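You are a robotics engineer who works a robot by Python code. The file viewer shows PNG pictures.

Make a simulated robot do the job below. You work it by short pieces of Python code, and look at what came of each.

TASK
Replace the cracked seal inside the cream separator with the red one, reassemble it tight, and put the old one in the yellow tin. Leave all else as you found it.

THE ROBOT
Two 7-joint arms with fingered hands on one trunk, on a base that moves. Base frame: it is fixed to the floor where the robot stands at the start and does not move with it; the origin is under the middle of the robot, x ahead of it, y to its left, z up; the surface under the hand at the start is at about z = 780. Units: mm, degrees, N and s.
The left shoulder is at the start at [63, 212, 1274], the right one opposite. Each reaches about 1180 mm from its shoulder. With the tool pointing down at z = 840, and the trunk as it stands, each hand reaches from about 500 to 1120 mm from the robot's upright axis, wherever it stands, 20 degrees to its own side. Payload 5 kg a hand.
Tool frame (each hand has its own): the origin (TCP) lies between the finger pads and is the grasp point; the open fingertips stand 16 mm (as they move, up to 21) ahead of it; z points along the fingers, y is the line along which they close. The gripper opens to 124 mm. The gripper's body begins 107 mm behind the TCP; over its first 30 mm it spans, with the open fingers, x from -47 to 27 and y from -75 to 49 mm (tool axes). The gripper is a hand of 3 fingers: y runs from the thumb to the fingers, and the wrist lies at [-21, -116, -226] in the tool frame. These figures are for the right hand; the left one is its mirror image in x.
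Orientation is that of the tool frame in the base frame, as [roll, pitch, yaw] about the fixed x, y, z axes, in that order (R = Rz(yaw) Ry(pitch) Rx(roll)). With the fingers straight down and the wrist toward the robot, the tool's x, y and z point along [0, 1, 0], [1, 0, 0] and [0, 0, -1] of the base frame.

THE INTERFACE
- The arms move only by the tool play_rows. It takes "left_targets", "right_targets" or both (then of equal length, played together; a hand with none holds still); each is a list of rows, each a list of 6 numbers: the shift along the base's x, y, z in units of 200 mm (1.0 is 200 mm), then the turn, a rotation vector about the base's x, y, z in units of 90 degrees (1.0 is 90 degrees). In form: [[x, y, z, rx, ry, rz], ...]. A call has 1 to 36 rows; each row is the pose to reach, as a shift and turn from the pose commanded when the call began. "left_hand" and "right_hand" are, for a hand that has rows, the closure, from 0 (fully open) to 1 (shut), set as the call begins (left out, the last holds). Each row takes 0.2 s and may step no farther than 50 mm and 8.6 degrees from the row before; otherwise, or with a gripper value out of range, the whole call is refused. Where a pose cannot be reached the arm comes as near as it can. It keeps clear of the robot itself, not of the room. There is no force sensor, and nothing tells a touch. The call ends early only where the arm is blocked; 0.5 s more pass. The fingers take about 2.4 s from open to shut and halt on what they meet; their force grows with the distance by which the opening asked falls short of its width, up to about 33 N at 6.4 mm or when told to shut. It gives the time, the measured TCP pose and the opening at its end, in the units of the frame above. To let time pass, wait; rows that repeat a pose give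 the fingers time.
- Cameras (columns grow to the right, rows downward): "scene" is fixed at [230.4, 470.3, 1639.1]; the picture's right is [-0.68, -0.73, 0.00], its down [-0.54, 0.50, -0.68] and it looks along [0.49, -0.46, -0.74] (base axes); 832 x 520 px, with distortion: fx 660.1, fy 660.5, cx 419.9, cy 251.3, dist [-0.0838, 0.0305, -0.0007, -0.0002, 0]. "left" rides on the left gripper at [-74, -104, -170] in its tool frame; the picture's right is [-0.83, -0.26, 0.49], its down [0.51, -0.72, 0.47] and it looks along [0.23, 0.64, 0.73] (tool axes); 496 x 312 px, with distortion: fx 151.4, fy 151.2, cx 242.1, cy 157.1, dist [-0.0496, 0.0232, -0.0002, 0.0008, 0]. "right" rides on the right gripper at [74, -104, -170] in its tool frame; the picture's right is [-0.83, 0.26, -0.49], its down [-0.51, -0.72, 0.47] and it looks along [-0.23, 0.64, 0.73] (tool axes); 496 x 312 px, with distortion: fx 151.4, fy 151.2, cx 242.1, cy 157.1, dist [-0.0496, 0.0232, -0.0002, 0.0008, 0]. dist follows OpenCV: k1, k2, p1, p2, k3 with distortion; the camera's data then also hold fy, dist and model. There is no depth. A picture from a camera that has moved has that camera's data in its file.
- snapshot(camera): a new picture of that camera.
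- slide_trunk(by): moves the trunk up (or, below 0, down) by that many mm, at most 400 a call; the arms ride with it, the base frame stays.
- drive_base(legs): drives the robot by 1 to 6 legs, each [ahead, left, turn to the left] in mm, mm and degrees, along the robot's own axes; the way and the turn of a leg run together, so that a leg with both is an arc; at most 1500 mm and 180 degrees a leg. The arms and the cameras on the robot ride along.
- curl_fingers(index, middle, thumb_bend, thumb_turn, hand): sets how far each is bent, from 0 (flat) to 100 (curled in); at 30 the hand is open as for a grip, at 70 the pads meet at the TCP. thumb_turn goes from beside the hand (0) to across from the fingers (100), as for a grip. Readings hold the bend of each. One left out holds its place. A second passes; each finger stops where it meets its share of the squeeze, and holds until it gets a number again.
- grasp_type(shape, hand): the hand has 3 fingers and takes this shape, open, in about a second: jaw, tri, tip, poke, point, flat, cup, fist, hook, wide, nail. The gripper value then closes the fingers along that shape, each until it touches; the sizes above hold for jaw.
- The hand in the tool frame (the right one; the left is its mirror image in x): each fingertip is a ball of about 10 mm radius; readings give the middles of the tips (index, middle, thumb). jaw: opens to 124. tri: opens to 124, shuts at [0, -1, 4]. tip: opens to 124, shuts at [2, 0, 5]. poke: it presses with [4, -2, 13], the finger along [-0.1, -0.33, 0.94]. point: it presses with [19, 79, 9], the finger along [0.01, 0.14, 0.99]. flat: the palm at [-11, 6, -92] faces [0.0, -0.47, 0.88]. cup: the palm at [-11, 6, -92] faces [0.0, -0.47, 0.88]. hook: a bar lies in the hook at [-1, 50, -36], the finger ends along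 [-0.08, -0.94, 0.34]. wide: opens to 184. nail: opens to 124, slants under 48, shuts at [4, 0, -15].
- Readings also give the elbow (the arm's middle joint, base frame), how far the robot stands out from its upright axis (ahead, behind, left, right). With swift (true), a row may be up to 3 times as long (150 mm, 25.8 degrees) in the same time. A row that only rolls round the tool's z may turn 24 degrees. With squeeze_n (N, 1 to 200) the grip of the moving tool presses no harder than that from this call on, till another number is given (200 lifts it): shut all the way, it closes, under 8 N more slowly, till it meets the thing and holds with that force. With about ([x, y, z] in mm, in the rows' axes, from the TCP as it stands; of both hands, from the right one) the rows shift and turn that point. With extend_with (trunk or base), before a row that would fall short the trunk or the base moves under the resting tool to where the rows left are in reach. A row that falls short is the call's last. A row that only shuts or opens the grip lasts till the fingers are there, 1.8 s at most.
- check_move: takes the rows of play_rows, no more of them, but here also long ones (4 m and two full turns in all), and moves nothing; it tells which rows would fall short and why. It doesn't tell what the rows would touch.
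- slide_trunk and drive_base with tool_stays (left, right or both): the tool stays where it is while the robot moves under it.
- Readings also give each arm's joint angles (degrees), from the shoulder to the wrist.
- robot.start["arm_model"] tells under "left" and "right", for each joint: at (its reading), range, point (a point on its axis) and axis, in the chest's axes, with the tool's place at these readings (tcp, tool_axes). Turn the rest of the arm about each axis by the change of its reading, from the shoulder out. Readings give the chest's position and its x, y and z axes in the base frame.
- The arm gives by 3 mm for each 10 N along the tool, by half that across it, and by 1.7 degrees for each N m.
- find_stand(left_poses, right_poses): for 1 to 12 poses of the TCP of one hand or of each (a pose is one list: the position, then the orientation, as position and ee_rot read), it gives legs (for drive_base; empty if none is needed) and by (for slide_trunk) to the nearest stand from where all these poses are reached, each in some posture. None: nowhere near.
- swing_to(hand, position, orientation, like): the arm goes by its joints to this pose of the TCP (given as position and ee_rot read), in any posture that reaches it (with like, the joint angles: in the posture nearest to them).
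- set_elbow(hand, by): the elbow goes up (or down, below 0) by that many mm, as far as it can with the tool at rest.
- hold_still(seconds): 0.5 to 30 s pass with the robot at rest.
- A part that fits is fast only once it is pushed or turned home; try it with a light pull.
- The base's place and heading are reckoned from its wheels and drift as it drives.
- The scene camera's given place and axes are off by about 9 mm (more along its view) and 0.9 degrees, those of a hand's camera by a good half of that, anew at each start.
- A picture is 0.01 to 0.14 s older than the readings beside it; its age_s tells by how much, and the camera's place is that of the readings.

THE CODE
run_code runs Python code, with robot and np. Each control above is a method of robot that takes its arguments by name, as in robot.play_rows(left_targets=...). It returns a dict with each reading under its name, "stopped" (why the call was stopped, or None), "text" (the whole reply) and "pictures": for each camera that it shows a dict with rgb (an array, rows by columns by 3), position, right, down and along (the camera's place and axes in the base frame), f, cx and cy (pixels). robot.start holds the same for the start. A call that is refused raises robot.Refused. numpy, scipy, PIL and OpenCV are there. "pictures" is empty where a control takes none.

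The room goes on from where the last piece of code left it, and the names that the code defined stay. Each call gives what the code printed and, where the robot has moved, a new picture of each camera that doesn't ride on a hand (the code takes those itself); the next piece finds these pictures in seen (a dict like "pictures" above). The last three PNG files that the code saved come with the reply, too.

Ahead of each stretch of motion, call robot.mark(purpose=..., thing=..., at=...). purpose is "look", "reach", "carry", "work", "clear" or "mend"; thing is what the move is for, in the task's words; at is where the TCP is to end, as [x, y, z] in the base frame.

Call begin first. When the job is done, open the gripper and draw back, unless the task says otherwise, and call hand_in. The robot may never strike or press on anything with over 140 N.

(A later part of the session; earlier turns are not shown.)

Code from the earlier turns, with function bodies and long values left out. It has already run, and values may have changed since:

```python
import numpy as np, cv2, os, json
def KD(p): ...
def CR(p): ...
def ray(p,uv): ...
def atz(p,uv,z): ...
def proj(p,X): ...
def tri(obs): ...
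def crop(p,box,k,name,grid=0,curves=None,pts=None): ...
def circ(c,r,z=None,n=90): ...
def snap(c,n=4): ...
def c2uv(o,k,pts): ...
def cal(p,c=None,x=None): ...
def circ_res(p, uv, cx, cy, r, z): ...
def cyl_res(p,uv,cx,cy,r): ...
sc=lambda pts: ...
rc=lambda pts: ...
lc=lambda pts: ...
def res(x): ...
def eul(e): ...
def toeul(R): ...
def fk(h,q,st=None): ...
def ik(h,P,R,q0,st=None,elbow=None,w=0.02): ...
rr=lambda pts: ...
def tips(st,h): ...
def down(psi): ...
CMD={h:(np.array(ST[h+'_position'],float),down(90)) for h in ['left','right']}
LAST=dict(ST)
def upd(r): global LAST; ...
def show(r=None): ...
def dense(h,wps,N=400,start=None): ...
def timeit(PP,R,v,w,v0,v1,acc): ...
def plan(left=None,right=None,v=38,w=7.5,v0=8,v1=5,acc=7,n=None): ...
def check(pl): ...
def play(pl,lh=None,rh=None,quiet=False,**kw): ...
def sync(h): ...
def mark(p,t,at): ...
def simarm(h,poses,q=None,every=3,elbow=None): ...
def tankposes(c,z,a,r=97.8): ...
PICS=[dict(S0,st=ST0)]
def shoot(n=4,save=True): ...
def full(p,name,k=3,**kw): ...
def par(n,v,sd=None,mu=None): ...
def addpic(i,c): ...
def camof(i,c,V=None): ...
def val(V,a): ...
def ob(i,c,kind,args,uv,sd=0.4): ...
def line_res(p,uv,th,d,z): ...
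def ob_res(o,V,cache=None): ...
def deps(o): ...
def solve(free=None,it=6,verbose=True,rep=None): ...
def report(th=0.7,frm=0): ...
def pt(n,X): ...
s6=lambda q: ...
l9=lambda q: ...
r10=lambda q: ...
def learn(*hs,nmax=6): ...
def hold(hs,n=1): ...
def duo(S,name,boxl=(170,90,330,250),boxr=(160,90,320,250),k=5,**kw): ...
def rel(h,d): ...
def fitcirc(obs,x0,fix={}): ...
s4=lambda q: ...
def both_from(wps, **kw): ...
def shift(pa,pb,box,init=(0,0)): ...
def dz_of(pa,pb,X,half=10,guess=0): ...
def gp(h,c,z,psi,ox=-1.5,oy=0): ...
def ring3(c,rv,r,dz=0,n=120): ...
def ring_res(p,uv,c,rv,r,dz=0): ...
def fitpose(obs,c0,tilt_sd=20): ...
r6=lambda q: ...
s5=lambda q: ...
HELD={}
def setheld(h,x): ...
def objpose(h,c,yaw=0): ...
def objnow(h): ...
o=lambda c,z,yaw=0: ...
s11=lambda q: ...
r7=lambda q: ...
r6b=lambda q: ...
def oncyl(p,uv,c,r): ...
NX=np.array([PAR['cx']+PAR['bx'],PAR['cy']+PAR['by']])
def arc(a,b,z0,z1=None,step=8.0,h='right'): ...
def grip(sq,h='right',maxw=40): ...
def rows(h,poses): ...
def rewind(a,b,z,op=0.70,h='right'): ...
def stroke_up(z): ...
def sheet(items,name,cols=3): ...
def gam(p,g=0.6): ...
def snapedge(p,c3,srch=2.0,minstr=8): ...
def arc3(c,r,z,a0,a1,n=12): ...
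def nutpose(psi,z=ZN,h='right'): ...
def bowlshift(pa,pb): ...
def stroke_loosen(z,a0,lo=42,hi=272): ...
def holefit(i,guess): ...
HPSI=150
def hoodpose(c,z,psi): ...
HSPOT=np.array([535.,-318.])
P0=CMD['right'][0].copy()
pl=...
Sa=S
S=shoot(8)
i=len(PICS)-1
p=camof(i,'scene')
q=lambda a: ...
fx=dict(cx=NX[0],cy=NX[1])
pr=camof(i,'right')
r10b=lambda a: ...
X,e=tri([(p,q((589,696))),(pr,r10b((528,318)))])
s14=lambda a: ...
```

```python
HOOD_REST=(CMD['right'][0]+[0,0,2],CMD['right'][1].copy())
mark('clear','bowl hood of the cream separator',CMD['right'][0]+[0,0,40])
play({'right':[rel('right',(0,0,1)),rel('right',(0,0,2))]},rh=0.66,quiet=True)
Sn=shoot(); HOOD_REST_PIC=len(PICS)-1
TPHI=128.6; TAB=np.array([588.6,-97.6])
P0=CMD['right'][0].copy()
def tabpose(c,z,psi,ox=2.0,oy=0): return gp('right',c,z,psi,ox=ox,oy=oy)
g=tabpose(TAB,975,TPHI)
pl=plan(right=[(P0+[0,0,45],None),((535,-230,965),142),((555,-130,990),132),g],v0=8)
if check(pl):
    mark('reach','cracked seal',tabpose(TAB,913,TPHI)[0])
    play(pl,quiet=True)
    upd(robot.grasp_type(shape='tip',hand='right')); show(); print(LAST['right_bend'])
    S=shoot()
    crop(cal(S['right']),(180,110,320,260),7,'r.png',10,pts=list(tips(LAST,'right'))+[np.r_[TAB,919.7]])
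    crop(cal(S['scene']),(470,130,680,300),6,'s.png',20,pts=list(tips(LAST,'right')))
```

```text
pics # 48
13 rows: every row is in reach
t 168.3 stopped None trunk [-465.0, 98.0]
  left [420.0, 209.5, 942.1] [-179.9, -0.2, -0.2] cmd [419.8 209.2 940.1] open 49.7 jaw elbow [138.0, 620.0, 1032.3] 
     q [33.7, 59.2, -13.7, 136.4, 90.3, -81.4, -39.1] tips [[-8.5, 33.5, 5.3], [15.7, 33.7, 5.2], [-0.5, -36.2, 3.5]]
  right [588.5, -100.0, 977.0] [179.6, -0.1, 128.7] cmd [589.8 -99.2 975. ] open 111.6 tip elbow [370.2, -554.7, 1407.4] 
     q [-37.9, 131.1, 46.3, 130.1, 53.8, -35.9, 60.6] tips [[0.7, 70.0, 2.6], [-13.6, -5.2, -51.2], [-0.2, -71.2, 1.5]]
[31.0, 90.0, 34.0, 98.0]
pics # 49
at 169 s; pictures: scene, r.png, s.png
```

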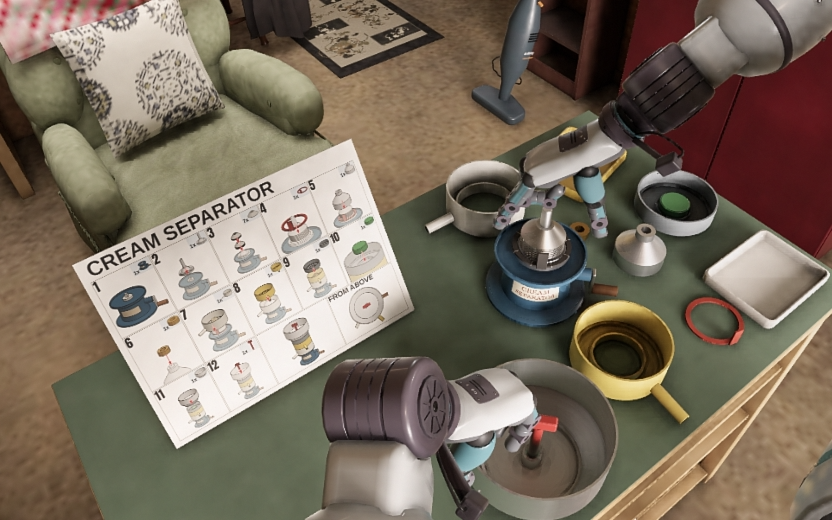

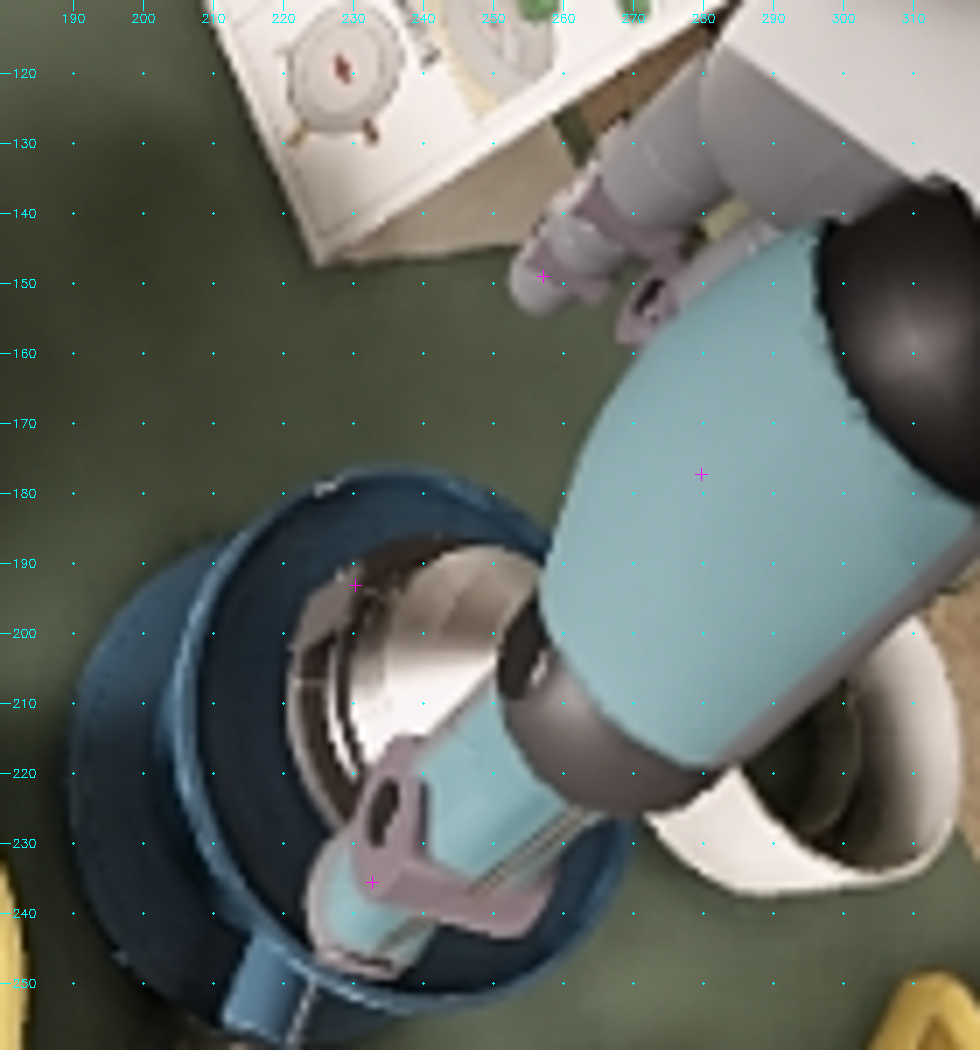

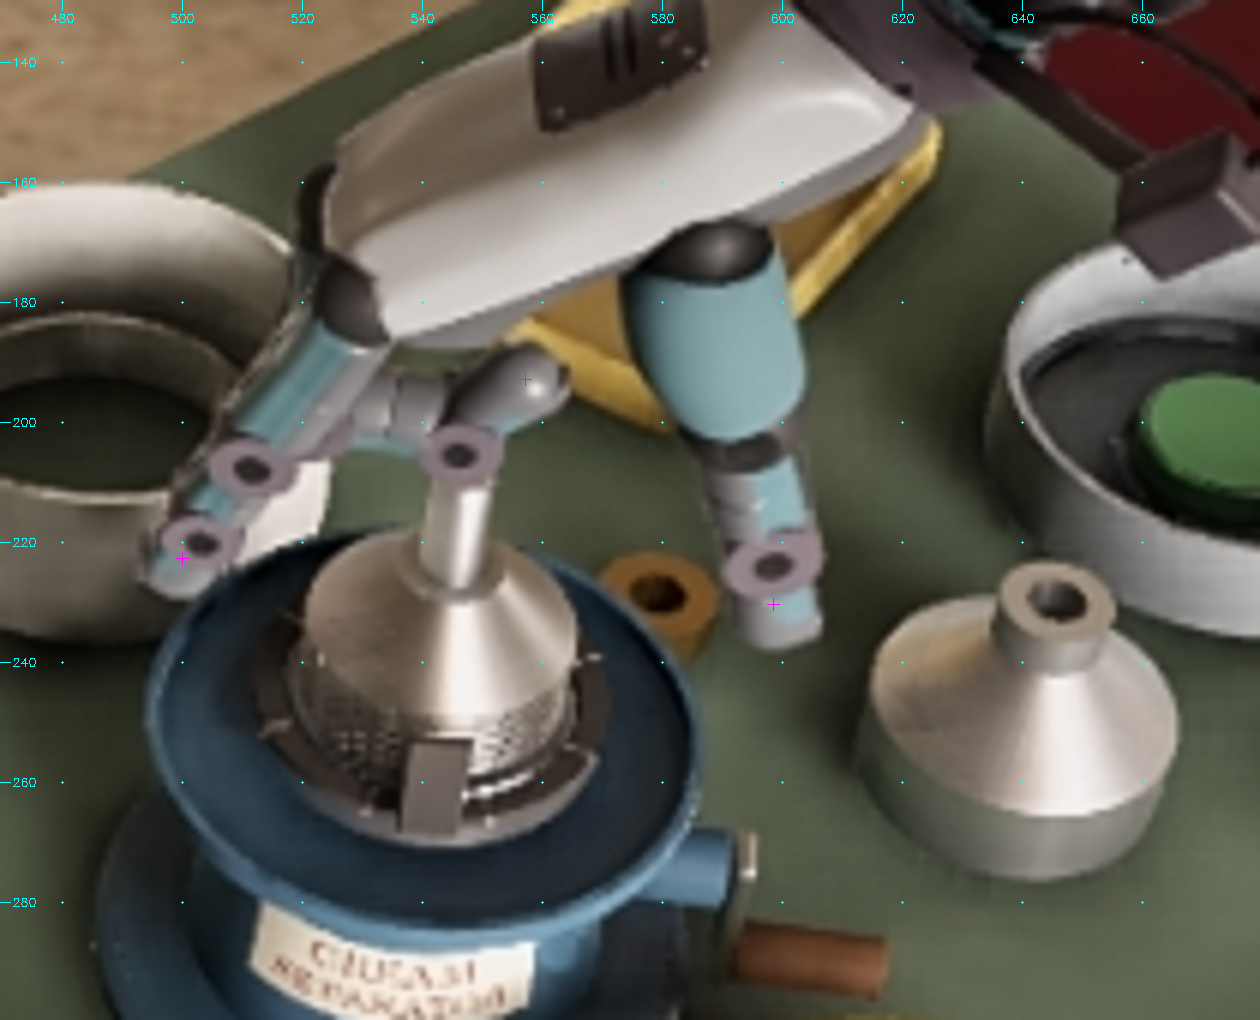

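```python
def bias(h,d):
    CMD[h]=(CMD[h][0]+np.array(d,float),CMD[h][1])
bias('right',(-0.8,-0.3,0))
g=tabpose(TAB,912.5,TPHI,ox=1.0)
play(plan(right=[(g[0]+[0,0,35],g[1]),g],v=14,v0=5,v1=3,acc=3),rh=0.69)
S=shoot(8)
def tabbox(c,phi,z0,r0=46.8,r1=49.8,w=8,hgt=35):
    u=np.array([np.cos(np.radians(phi)),np.sin(np.radians(phi)),0]); t=np.array([-u[1],u[0],0]); o_=np.r_[c[:2],z0]; k=np.array([0,0,1.])
    top=[o_+u*r+t*s_+k*hgt for r,s_ in ((r0,-w),(r1,-w),(r1,w),(r0,w),(r0,-w))]
    face=[o_+u*r1+t*s_+k*z for s_,z in ((-w,hgt),(-w,0),(w,0),(w,hgt))]
    return [np.array(top),np.array(face)]
tb=tabbox(NX,TPHI,884.7)
sheet([(gam(cal(S['right']),0.75),(215,150,285,220),11,dict(grid=10,curves=tb,pts=list(tips(LAST,'right')))),(gam(cal(S['scene']),0.75),(508,222,578,292),11,dict(grid=10,curves=tb,pts=list(tips(LAST,'right'))))],'a.png',2)
print((tips(LAST,'right')-np.r_[TAB,0])@down(TPHI))
```

```text
t 172.7 stopped None trunk [-465.0, 98.0]
  left [420.0, 209.5, 942.6] [-179.9, 0.1, -0.1] cmd [419.8 209.2 940.1] open 49.7 jaw elbow [138.0, 620.0, 1032.3] 
     q [33.7, 59.2, -13.6, 136.4, 90.3, -81.5, -39.1] tips [[-8.5, 33.5, 5.3], [15.7, 33.7, 5.2], [-0.5, -36.2, 3.5]]
  right [589.0, -96.6, 914.3] [179.7, -0.1, 128.7] cmd [589.2 -98.4 912.5] open 42.1 tip elbow [390.6, -550.1, 1358.0] 
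     q [-47.2, 131.5, 48.0, 128.1, 43.6, -36.4, 65.2] tips [[0.8, 29.8, 5.8], [-13.2, -4.6, -56.9], [-0.7, -31.8, 3.9]]
pics # 50
[[ 1.39387970e+00  3.07649890e+01 -9.08657516e+02]
 [-1.27758052e+01 -3.93815649e+00 -9.71152010e+02]
 [-2.16396995e-01 -3.08413983e+01 -9.10232334e+02]]
at 173 s; pictures: scene, a.png
```

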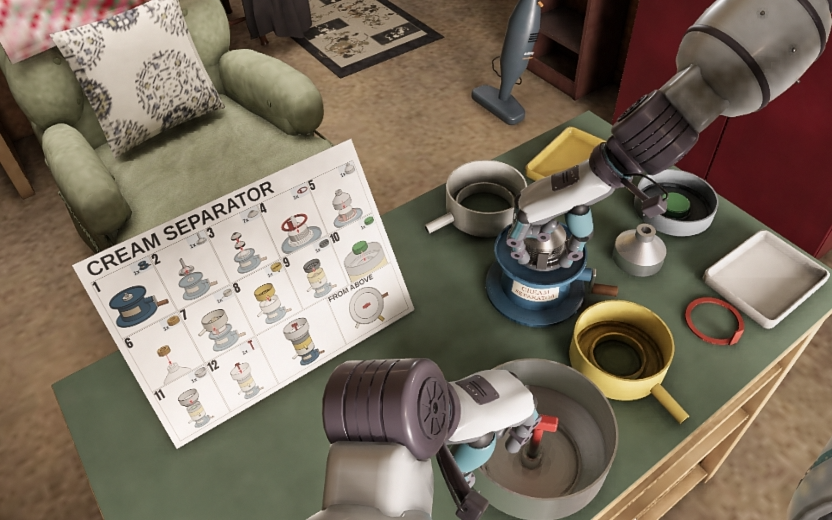

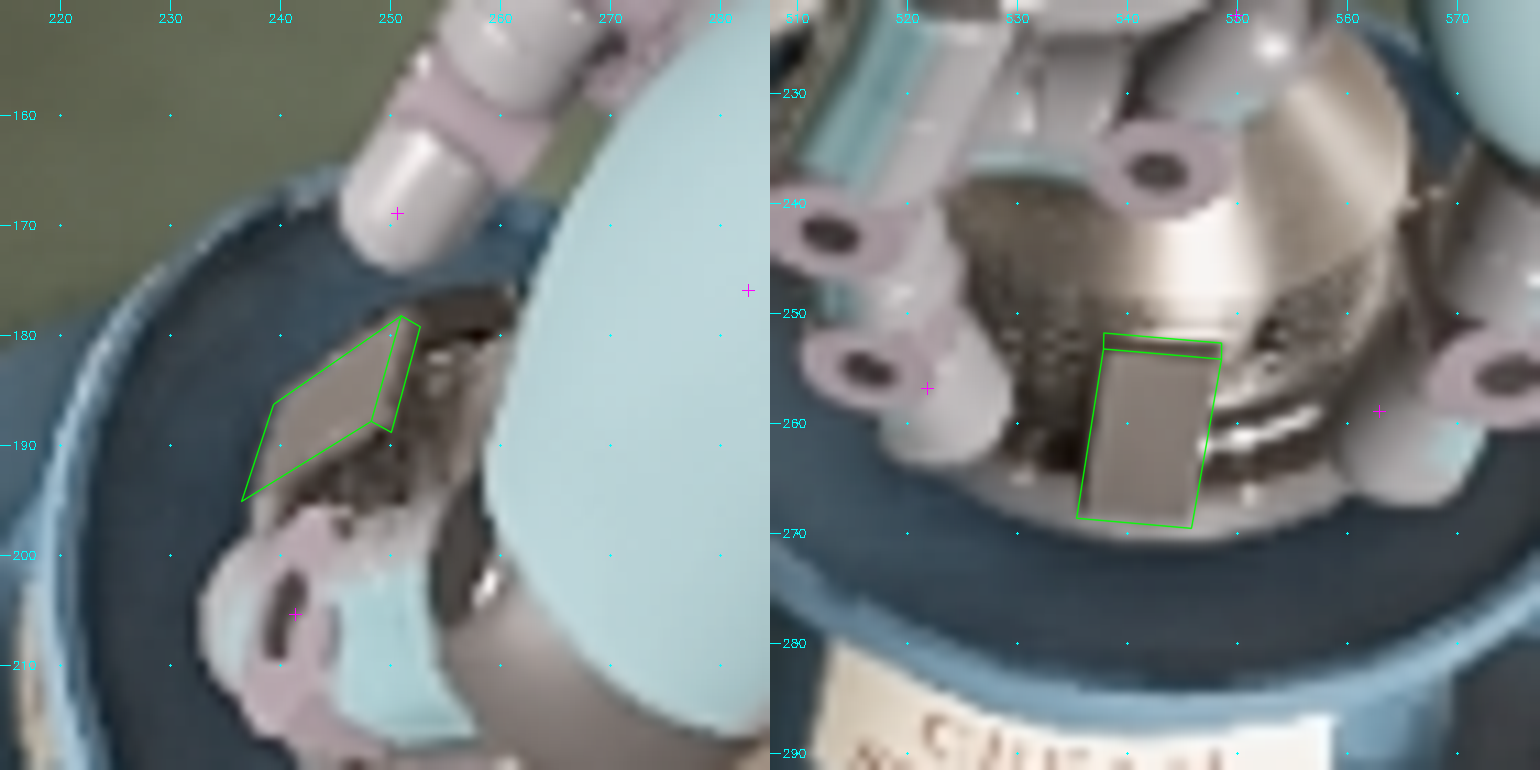

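```python
g=tabpose(TAB,912.5,TPHI,ox=1.7)
play({'right':[g]},rh=1,squeeze_n=6,quiet=True)
for _ in range(2):
    if LAST['right_opening']>19: play(hold(['right']),rh=1,quiet=True)
show(); Sa=shoot()
def two(S,tb=None,name='a.png',bs=(500,205,590,295)):
    sheet([(gam(cal(S['right']),0.75),(205,140,295,230),9,dict(grid=10,curves=tb)),(gam(cal(S['scene']),0.75),bs,9,dict(grid=10,curves=tb))],name,2)
two(Sa,tb,'a.png')
if 6<LAST['right_opening']<19:
    mark('carry','cracked seal',CMD['right'][0]+[0,0,100])
    play(plan(right=[rel('right',(0,0,18))],v=6,v0=2,v1=5,acc=2))
    S=shoot(); two(S,tabbox(NX,TPHI,884.7+18)+[circ(NX,46.7,887.5+18)],'b.png')
```

```text
t 174.6 stopped None trunk [-465.0, 98.0]
  left [420.0, 209.5, 942.2] [180.0, 0.0, -0.2] cmd [419.8 209.2 940.1] open 49.7 jaw elbow [138.2, 618.4, 1031.2] 
     q [33.6, 59.1, -13.7, 136.3, 90.2, -81.4, -39.2] tips [[-8.5, 33.5, 5.3], [15.7, 33.7, 5.2], [-0.5, -36.2, 3.5]]
  right [590.0, -98.1, 913.4] [179.7, -0.1, 128.7] cmd [589.7 -98.9 912.5] open 12.9 tip elbow [390.6, -550.1, 1358.0] 
     q [-47.5, 131.5, 48.0, 127.9, 43.4, -36.3, 65.2] tips [[2.9, 15.2, 5.2], [-12.5, -3.9, -63.1], [0.0, -16.6, 3.4]]
pics # 51
t 175.8 stopped None trunk [-465.0, 98.0]
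  left [419.9, 209.5, 942.1] [180.0, 0.0, -0.2] cmd [419.8 209.2 940.1] open 49.7 jaw elbow [138.2, 618.4, 1031.2] 
     q [33.6, 59.1, -13.7, 136.3, 90.2, -81.4, -39.2] tips [[-8.5, 33.5, 5.3], [15.7, 33.7, 5.2], [-0.5, -36.2, 3.5]]
  right [590.7, -97.5, 930.2] [179.6, -0.1, 128.7] cmd [589.7 -98.9 930.5] open 13.5 tip elbow [387.6, -553.4, 1373.6] 
     q [-45.0, 131.5, 47.6, 128.5, 46.1, -36.2, 64.1] tips [[2.9, 15.2, 5.2], [-12.9, -4.0, -70.6], [0.0, -16.6, 3.4]]
pics # 52
at 176 s; pictures: scene, a.png, b.png
```

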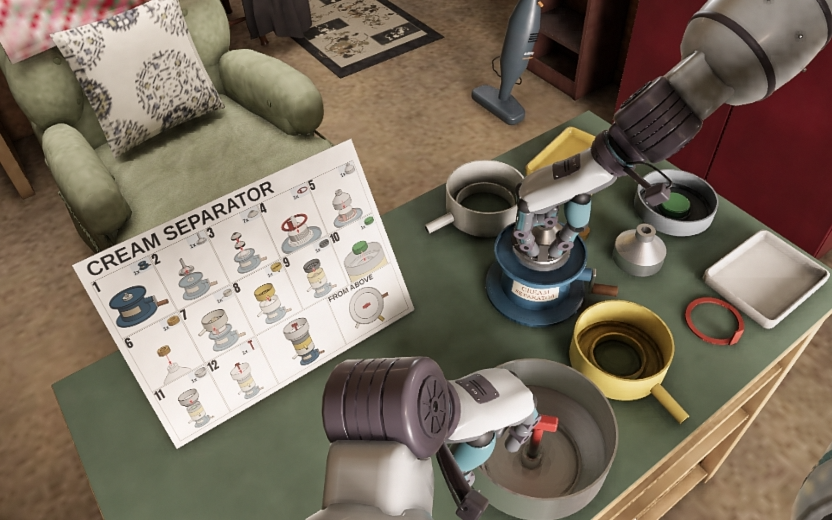

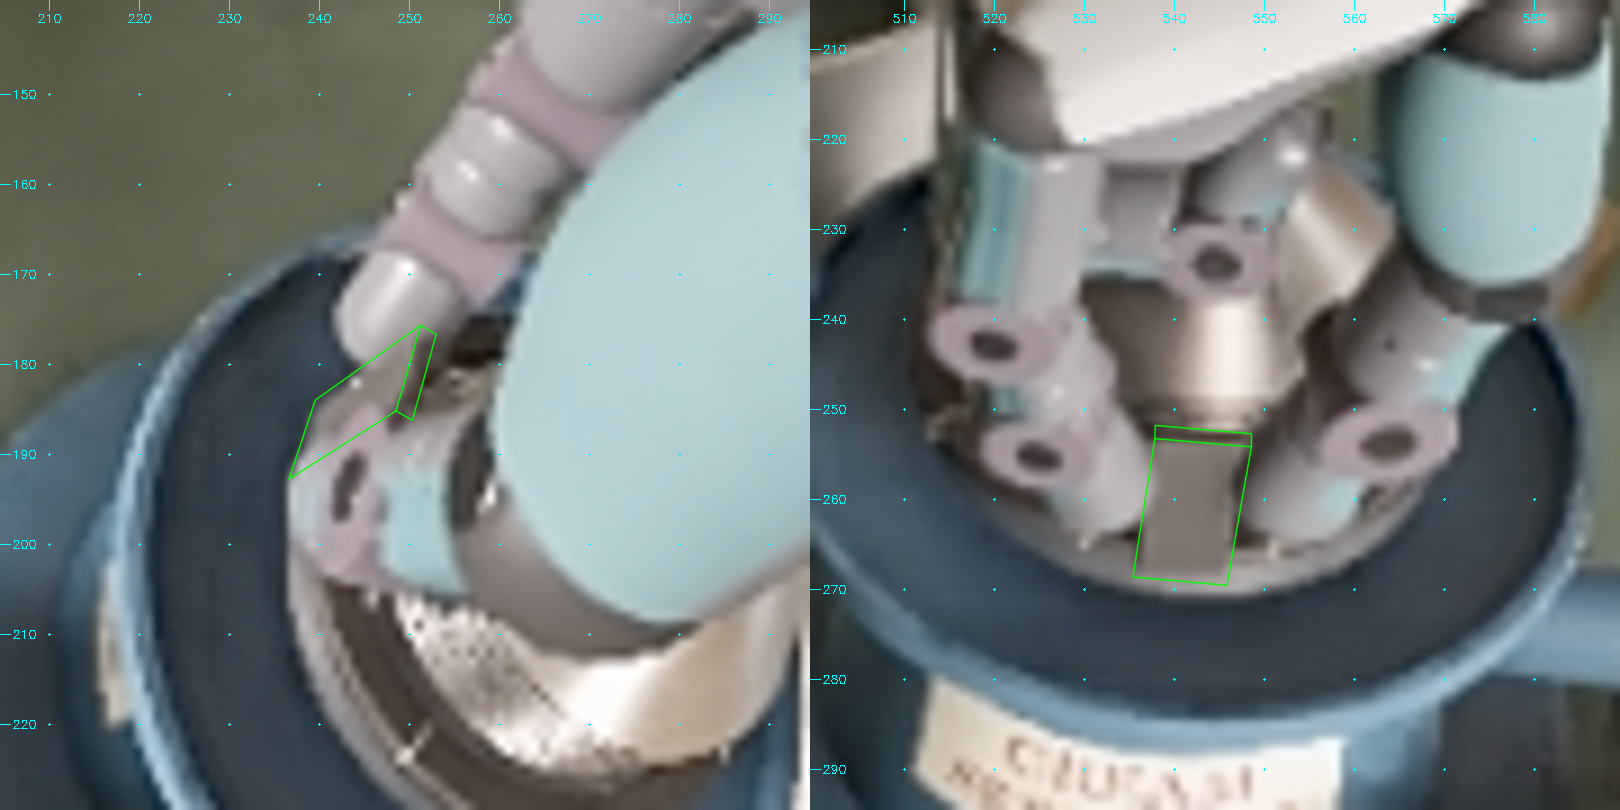

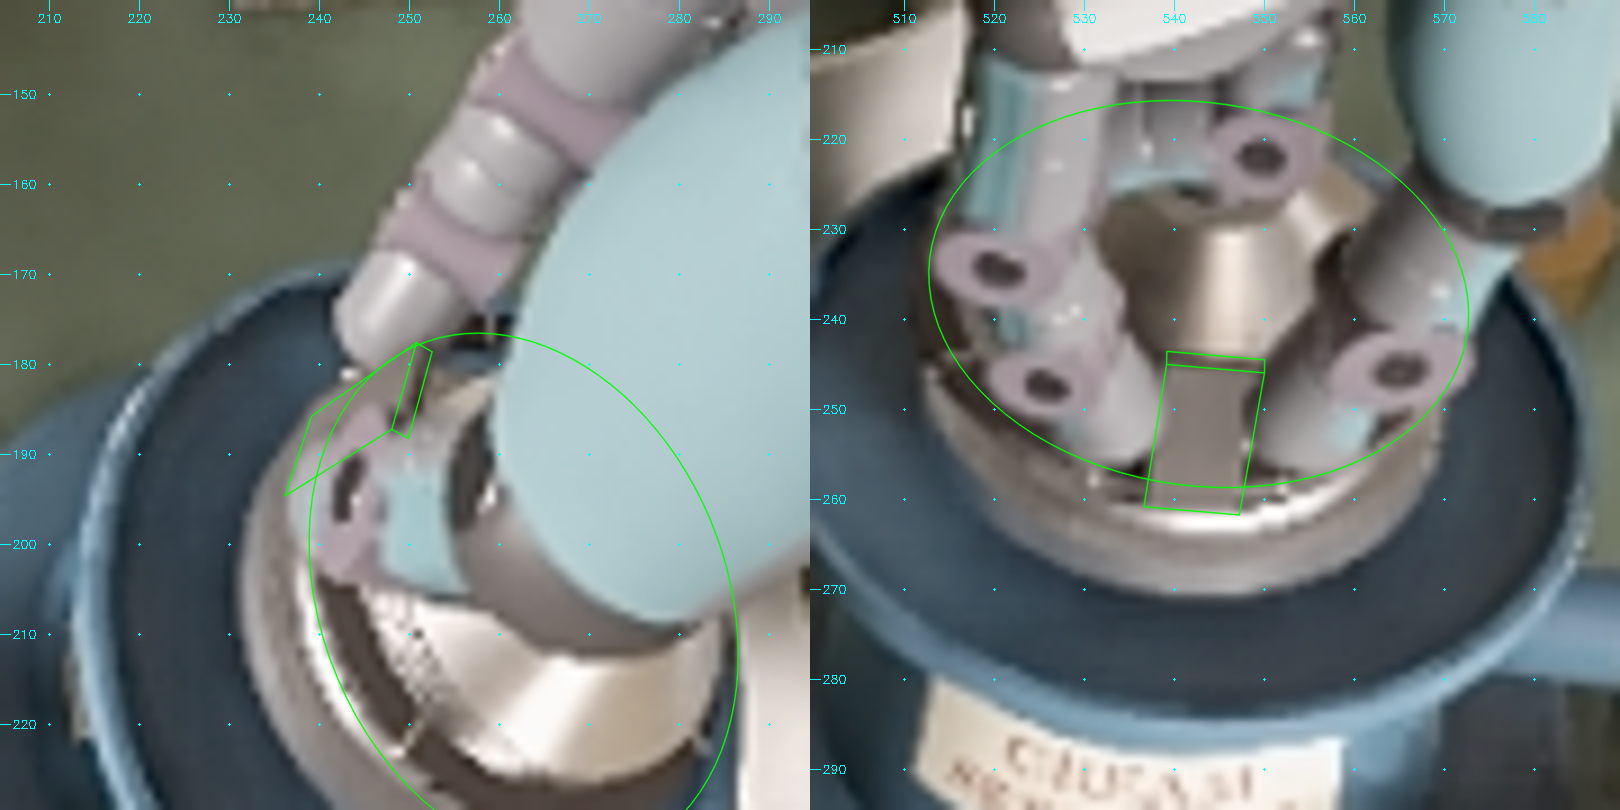

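```python
p=camof(47,'scene')
tc=atz(p,[[569,126],[627,152],[583,195],[526,166]],803); print(tc.round(0),tc.mean(0))
print(tri([(p,(626,152.5)),(camof(47,'right'),(371,273))]),tri([(p,(583,194)),(camof(47,'right'),(300,211))]))
TIN=tc.mean(0)[:2]
setheld('right',np.r_[NX,884.7+18,0,0])   # object point: middle of the seal's underside
P0=CMD['right'][0].copy(); yaw=-26
pl=plan(right=[(P0+[0,0,45],None),(P0+[0,0,84],None),o((670,-250),992,-10),o(TIN+[-8,18],920,yaw),o(TIN,850,yaw),o(TIN,800,yaw)],v=26,v0=6,v1=4,acc=4)
for P,R in pl['right']: print((P+R@HELD['right'][0]).round(0),end=' ')
if check(pl):
    mark('carry','cracked seal',o(TIN,786,yaw)[0])
    play(pl)
    S=shoot(6)
    cv_=[circ(TIN,46.7,803)]
    sheet([(gam(cal(S['right']),0.75),(200,145,310,255),8,dict(grid=10,curves=cv_)),(gam(cal(S['scene']),0.75),(520,100,630,210),8,dict(grid=10,curves=cv_))],'a.png',2)
    crop(gam(cal(S['scene']),0.75),(490,190,600,295),11,'s.png',10)
```

```text
[[ 842. -513.  803.]
 [ 705. -528.  803.]
 [ 690. -360.  803.]
 [ 821. -348.  803.]] [ 764.29323523 -437.16059739  803.        ]
(array([ 670.03071466, -452.37762481,  878.48606625]), [array([ 1.7, -5.9]), array([-10.9,  -5.9])]) (array([ 690.58834335, -363.42407216,  797.35308436]), [array([0.3, 2. ]), array([2. , 0.3])])
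[ 619. -136.  910.] [ 619. -136.  922.] [ 619. -136.  937.] [ 619. -136.  956.] [ 619. -136.  978.] [ 624. -151.  989.] [ 634. -174.  991.] [ 645. -197.  991.] [ 656. -220.  992.] [ 666. -243.  992.] [ 677. -265.  991.] [ 689. -287.  988.] [ 700. -309.  983.] [ 712. -330.  977.] [ 723. -351.  969.] [ 734. -371.  959.] [ 744. -390.  947.] [ 752. -409.  933.] [ 758. -423.  913.] [ 762. -431.  890.] [ 764. -436.  866.] [ 764. -437.  845.] [ 764. -437.  829.] [ 764. -437.  815.] [ 764. -437.  806.] [ 764. -437.  800.] 26 rows: every row is in reach
t 181.4 stopped None trunk [-465.0, 98.0]
  left [420.1, 209.5, 942.2] [180.0, 0.0, -0.2] cmd [419.8 209.2 940.1] open 49.7 jaw elbow [138.1, 614.9, 1030.7] 
     q [33.9, 59.2, -13.5, 136.5, 90.4, -81.5, -39.0] tips [[-8.5, 33.5, 5.3], [15.7, 33.7, 5.2], [-0.5, -36.2, 3.5]]
  right [752.9, -391.6, 827.7] [180.0, 0.2, 102.5] cmd [ 754.3 -391.5  827.8] open 12.5 tip elbow [335.1, -605.3, 1321.8] 
     q [-50.0, 122.0, 39.4, 97.6, 56.5, -21.7, 53.7] tips [[2.9, 15.2, 5.2], [-12.6, -2.8, -70.6], [1.2, -17.1, 3.5]]
pics # 53
at 181 s; pictures: scene, a.png, s.png
```

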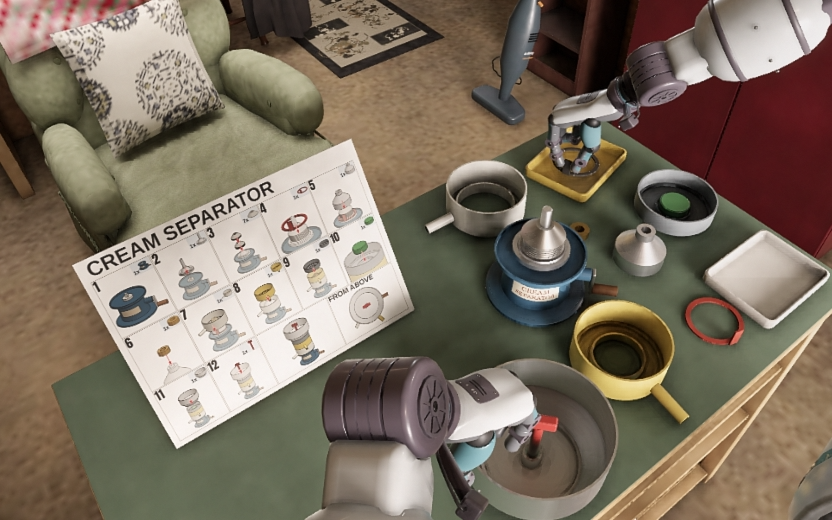

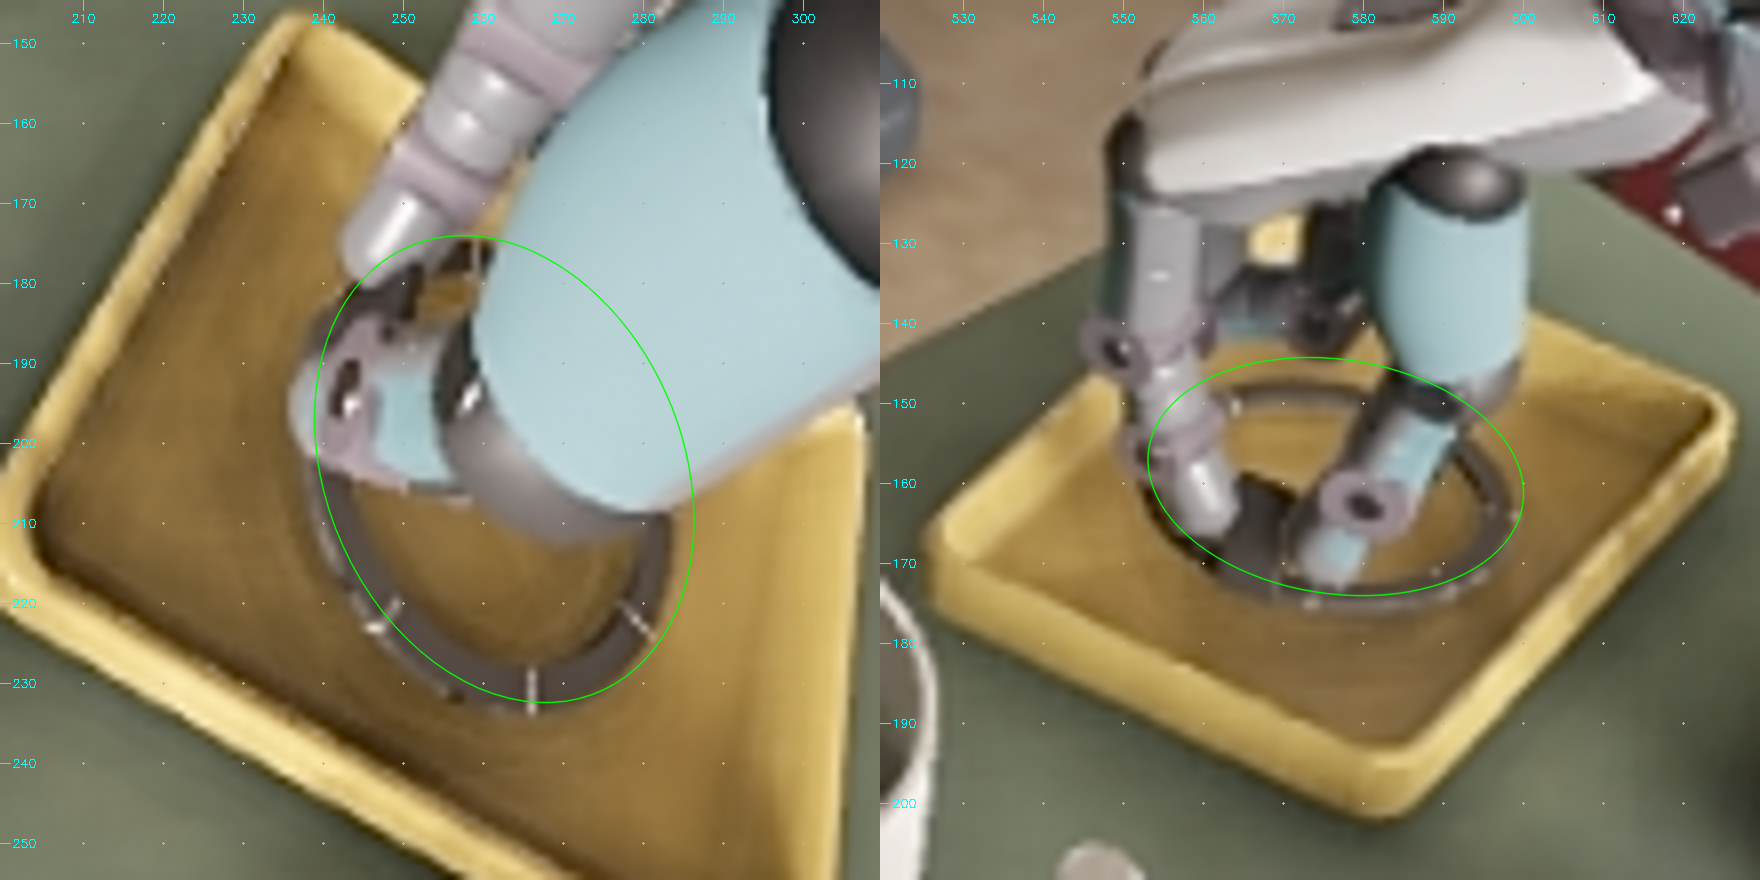

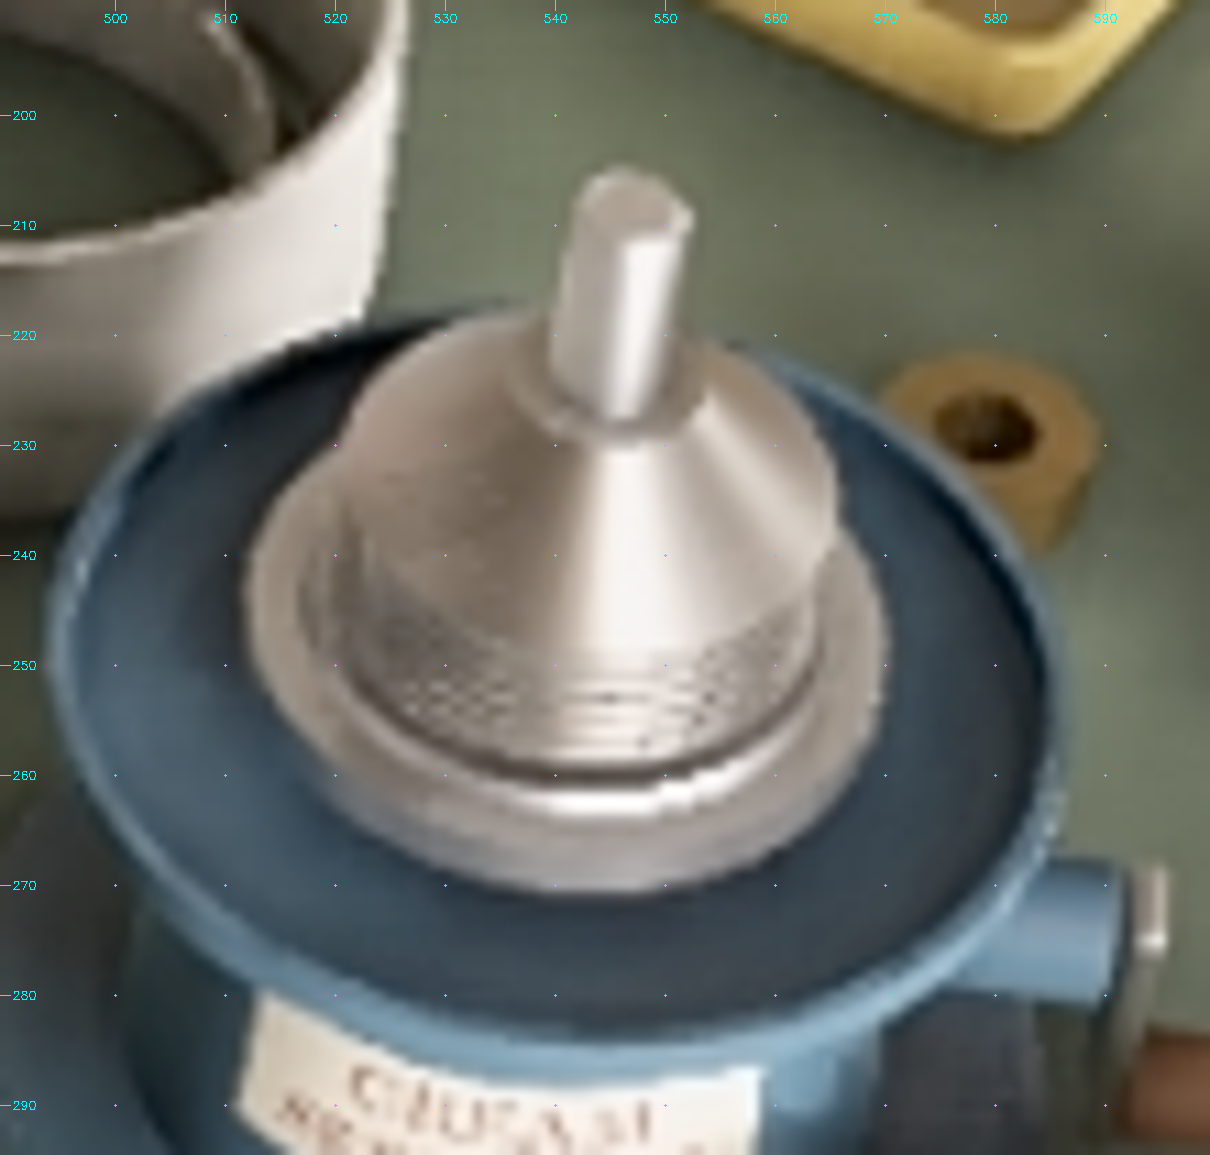

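```python
k=len(PICS)-1
x=fitpose([(camof(k,'right'),c2uv((200,145),8,[(305,490),(345,590),(440,690),(540,714),(640,660),(672,560),(440,245)]),46.7,0),
 (camof(k,'scene'),c2uv((520,100),8,[(1300-880,382),(1480-880,455),(1518-880,520),(1460-880,585),(1350-880,606),(1145-880,480)]),46.7,0)],np.r_[TIN,800])
play(plan(right=[o(TIN+[0,-1],784.5,yaw)],v=6,v0=4,v1=2,acc=2),quiet=True)
mark('clear','cracked seal',CMD['right'][0]+[0,0,50])
play(hold(['right'],2),rh=0.68,quiet=True); show()
S=shoot()
# red seal from the scene picture and the right camera's earlier picture
pr=camof(47,'right'); p=camof(47,'scene')
crop(gam(PICS[47]['right'],0.8),(25,140,165,230),11,'r.png',10)
sheet([(gam(cal(S['right']),0.75),(200,145,310,255),8,dict(grid=10)),(gam(cal(S['scene']),0.75),(520,100,630,210),8,dict(grid=10))],'a.png',2)
```

```text
pose [ 762.6 -436.7  798.5    1.6    1.3] sd [1.1 1.2 1.5 1.3 1.7] res [-0.3 -0.1 -0.4 -0.4 -1.  -0.4 -0.2  0.2  2.   0.8  0.6  0.2 -0.6  0.
  0. ]
t 184.3 stopped None trunk [-465.0, 98.0]
  left [420.0, 209.5, 942.2] [180.0, 0.0, -0.2] cmd [419.8 209.2 940.1] open 49.7 jaw elbow [138.1, 618.6, 1030.7] 
     q [33.9, 59.2, -13.5, 136.4, 90.4, -81.5, -39.0] tips [[-8.5, 33.5, 5.3], [15.7, 33.7, 5.2], [-0.5, -36.2, 3.5]]
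  right [754.0, -392.6, 813.1] [180.0, 0.2, 102.6] cmd [ 754.3 -392.5  812.3] open 38.0 tip elbow [338.1, -604.2, 1308.7] 
     q [-52.1, 122.4, 40.3, 96.6, 54.5, -21.0, 55.2] tips [[1.0, 28.8, 4.7], [-12.9, -4.6, -57.8], [0.4, -31.2, 4.2]]
pics # 54
at 184 s; pictures: scene, r.png, a.png
```

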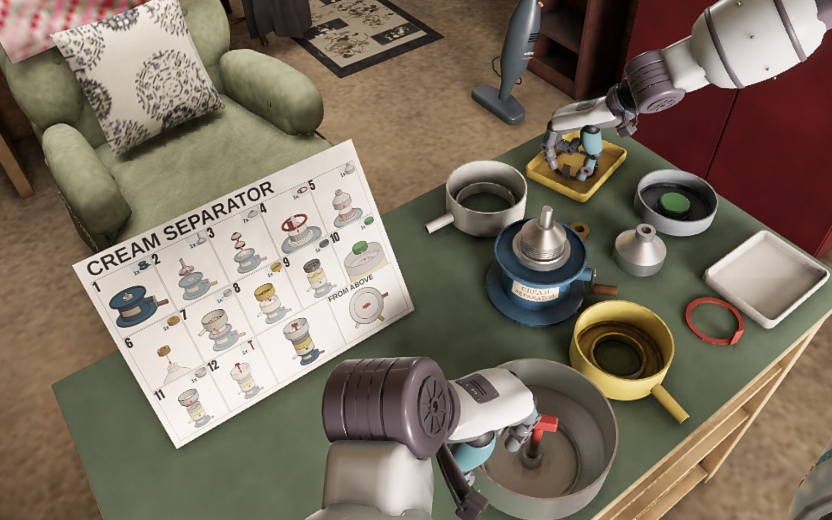

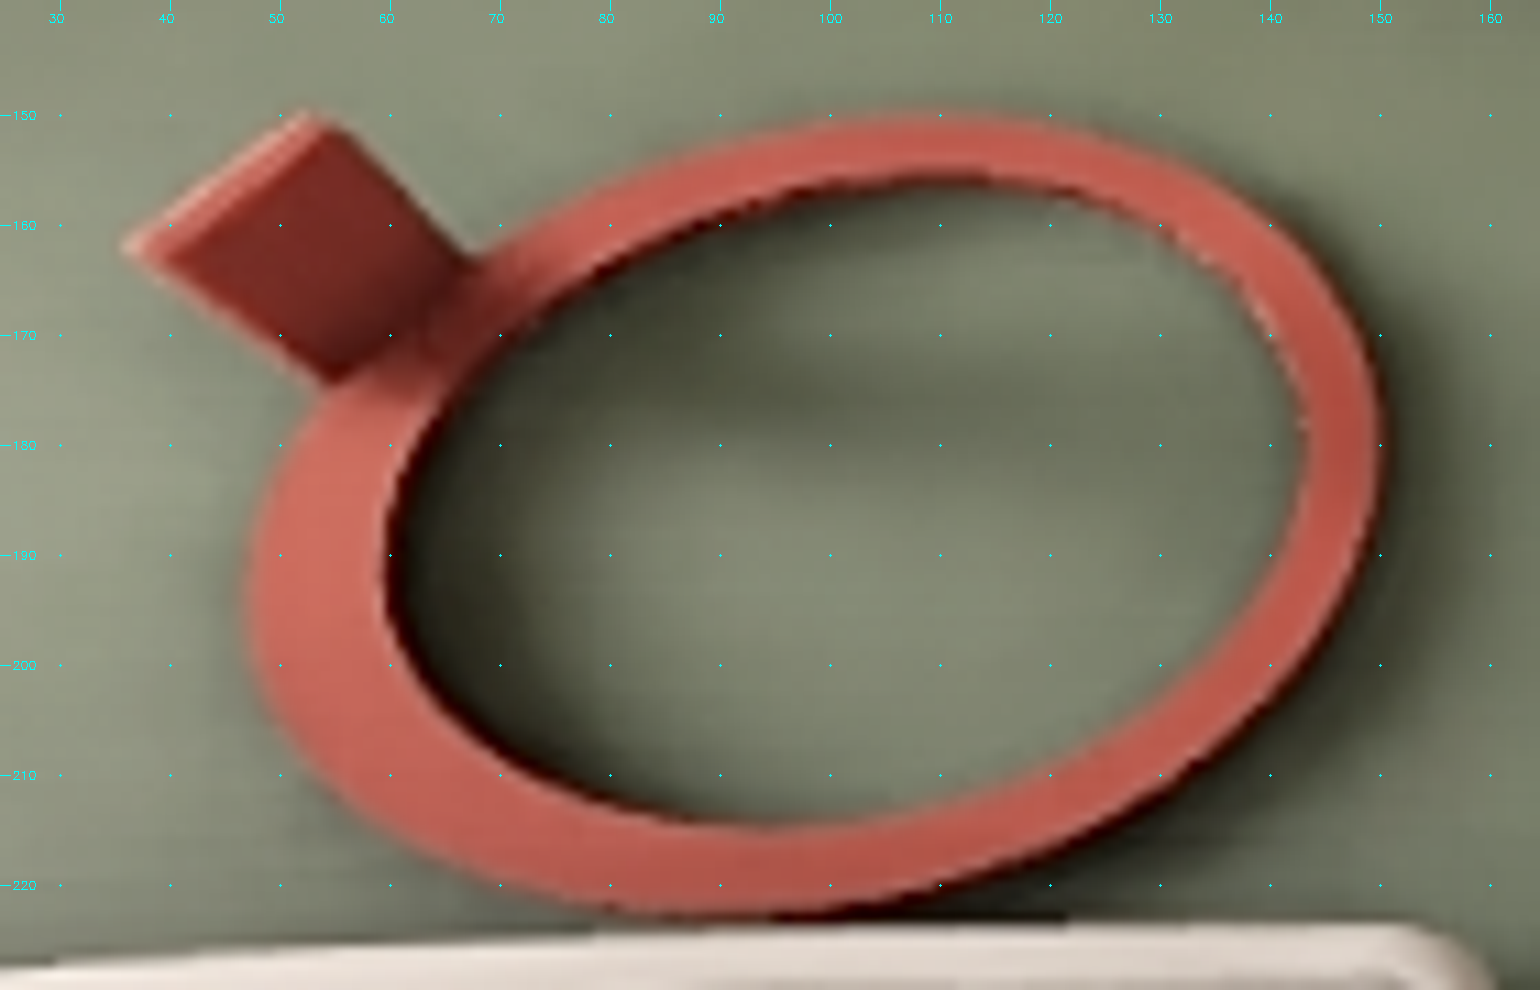

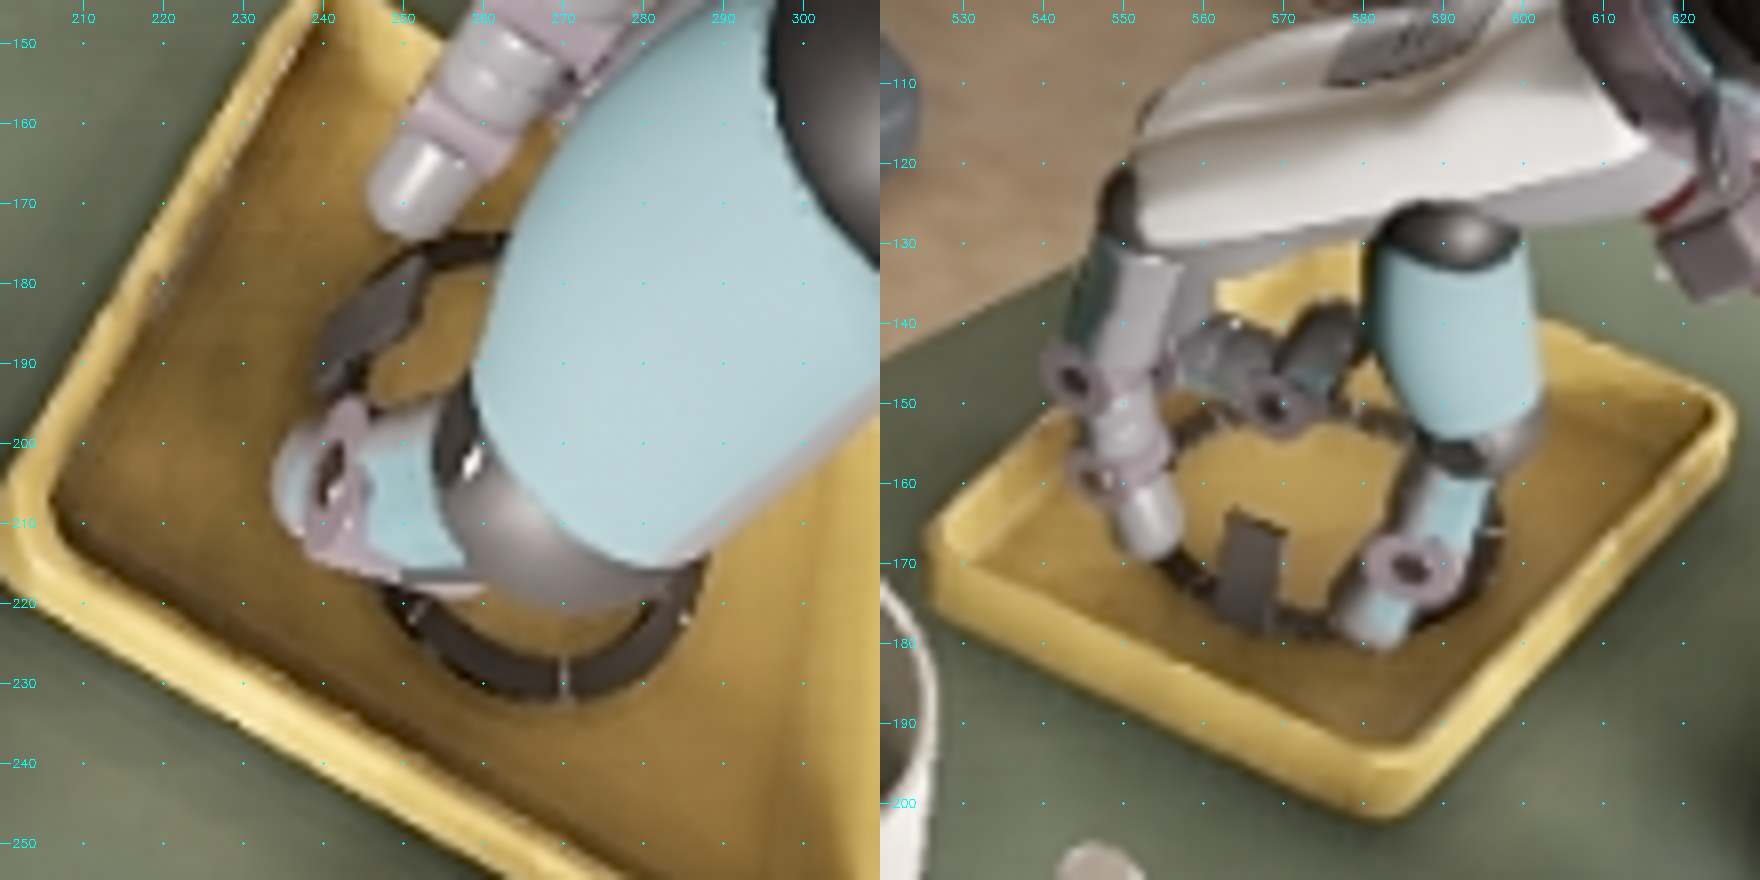

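```python
r11=lambda a:c2uv((25,140),11,a)
A1=tri([(p,s14((855,660))),(pr,r11((308,108)))]);A2=tri([(p,s14((965,627))),(pr,r11((122,245)))]); print(A1,A2)
a=fitcirc([(p,s14([(470,168),(300,205),(190,295),(145,420),(640,205),(830,315),(930,440),(972,570)])),(pr,r11([(600,190),(800,122),(950,110),(1150,160),(1320,300),(1385,450),(1320,640),(1130,800),(900,888),(700,915),(480,880),(320,780),(247,600),(290,455)]))],[366,-290,46.7,785])
RC=a[:2]; mid=(A1[0]+A2[0])/2; RPHI=float(np.degrees(np.arctan2(*(mid[:2]-RC)[::-1]))); print(RC,RPHI,np.hypot(*(mid[:2]-RC)),mid)
u=np.array([np.cos(np.radians(RPHI)),np.sin(np.radians(RPHI))]); RTAB=mid[:2]-1.5*u; ZR=mid[2]-7.5
g=tabpose(RTAB,ZR,RPHI,ox=1.7); U=np.r_[u,0]
P0=CMD['right'][0].copy()
for back,up in ((0,35),(20,30),(35,25)):
    pl=plan(right=[(P0+[0,0,55],None),((620,-350,925),125),((450,-305,900),150),(g[0]-back*U+[0,0,up],g[1]),g],v0=8)
    print(back,up,end=' '); check({'right':pl['right']+[(g[0]+[0,0,12],g[1]),(g[0]-20*U+[0,0,30],g[1]),(g[0]-100*U+[0,0,90],g[1])]})
simarm('right',pl['right'],every=4)
```

```text
(array([ 323.49772757, -264.60023679,  816.64186038]), [array([0.2, 0. ]), array([ 0.6, -0. ])]) (array([ 316.95202708, -278.75049265,  815.42513075]), [array([0.4, 0.1]), array([ 1. , -0.1])])
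{'cx': (np.float64(364.8), np.float64(0.2)), 'cy': (np.float64(-290.3), np.float64(0.2)), 'r': (np.float64(47.3), np.float64(0.2)), 'z': (np.float64(784.8), np.float64(0.5))} res [-0.5  0.1  0.4 -0.2 -0.1 -0.   0.3  0.2  0.  -0.7 -0.7  0.4  1.3 -0.5
 -0.4  0.5  0.6 -0.1 -0.4 -0.3  0.1  0.4]
[ 364.80773214 -290.29462329] 157.33298882482964 48.3146740958299 [ 320.22487733 -271.67536472  816.03349556]
0 35 22 rows: every row is in reach
20 30 22 rows: every row is in reach
35 25 22 rows: every row is in reach
right [ 754. -393.  823.] [180.   0. 103.] q [-50. 123.  39.  97.  57. -21.  54.] err 0.0 elb [ 337. -604. 1320.] wr [ 646. -439. 1049.]
right [ 711. -378.  905.] [180.   0. 113.] q [-36. 118.  32. 106.  77. -22.  28.] err 0.0 elb [ 286. -626. 1369.] wr [ 612. -443. 1131.]
right [ 572. -336.  923.] [180.   0. 132.] q [-24. 104.  26. 123.  84. -28.   1.] err 0.0 elb [ 181. -673. 1335.] wr [ 501. -430. 1148.]
right [ 433. -302.  893.] [180.   0. 151.] q [-23.  86.  24. 135.  86. -41. -24.] err 0.0 elb [  71. -691. 1237.] wr [ 396. -413. 1119.]
right [ 340. -281.  822.] [180.   0. 157.] q [-30.  78.  18. 140.  75. -39. -31.] err 0.0 elb [  11. -683. 1194.] wr [ 315. -396. 1047.]
right [ 323. -273.  809.] [180.   0. 157.] q [-30.  77.  15. 141.  71. -38. -29.] err 0.0 elb [   4. -681. 1189.] wr [ 298. -388. 1034.]
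at 184 s; pictures: scene
```

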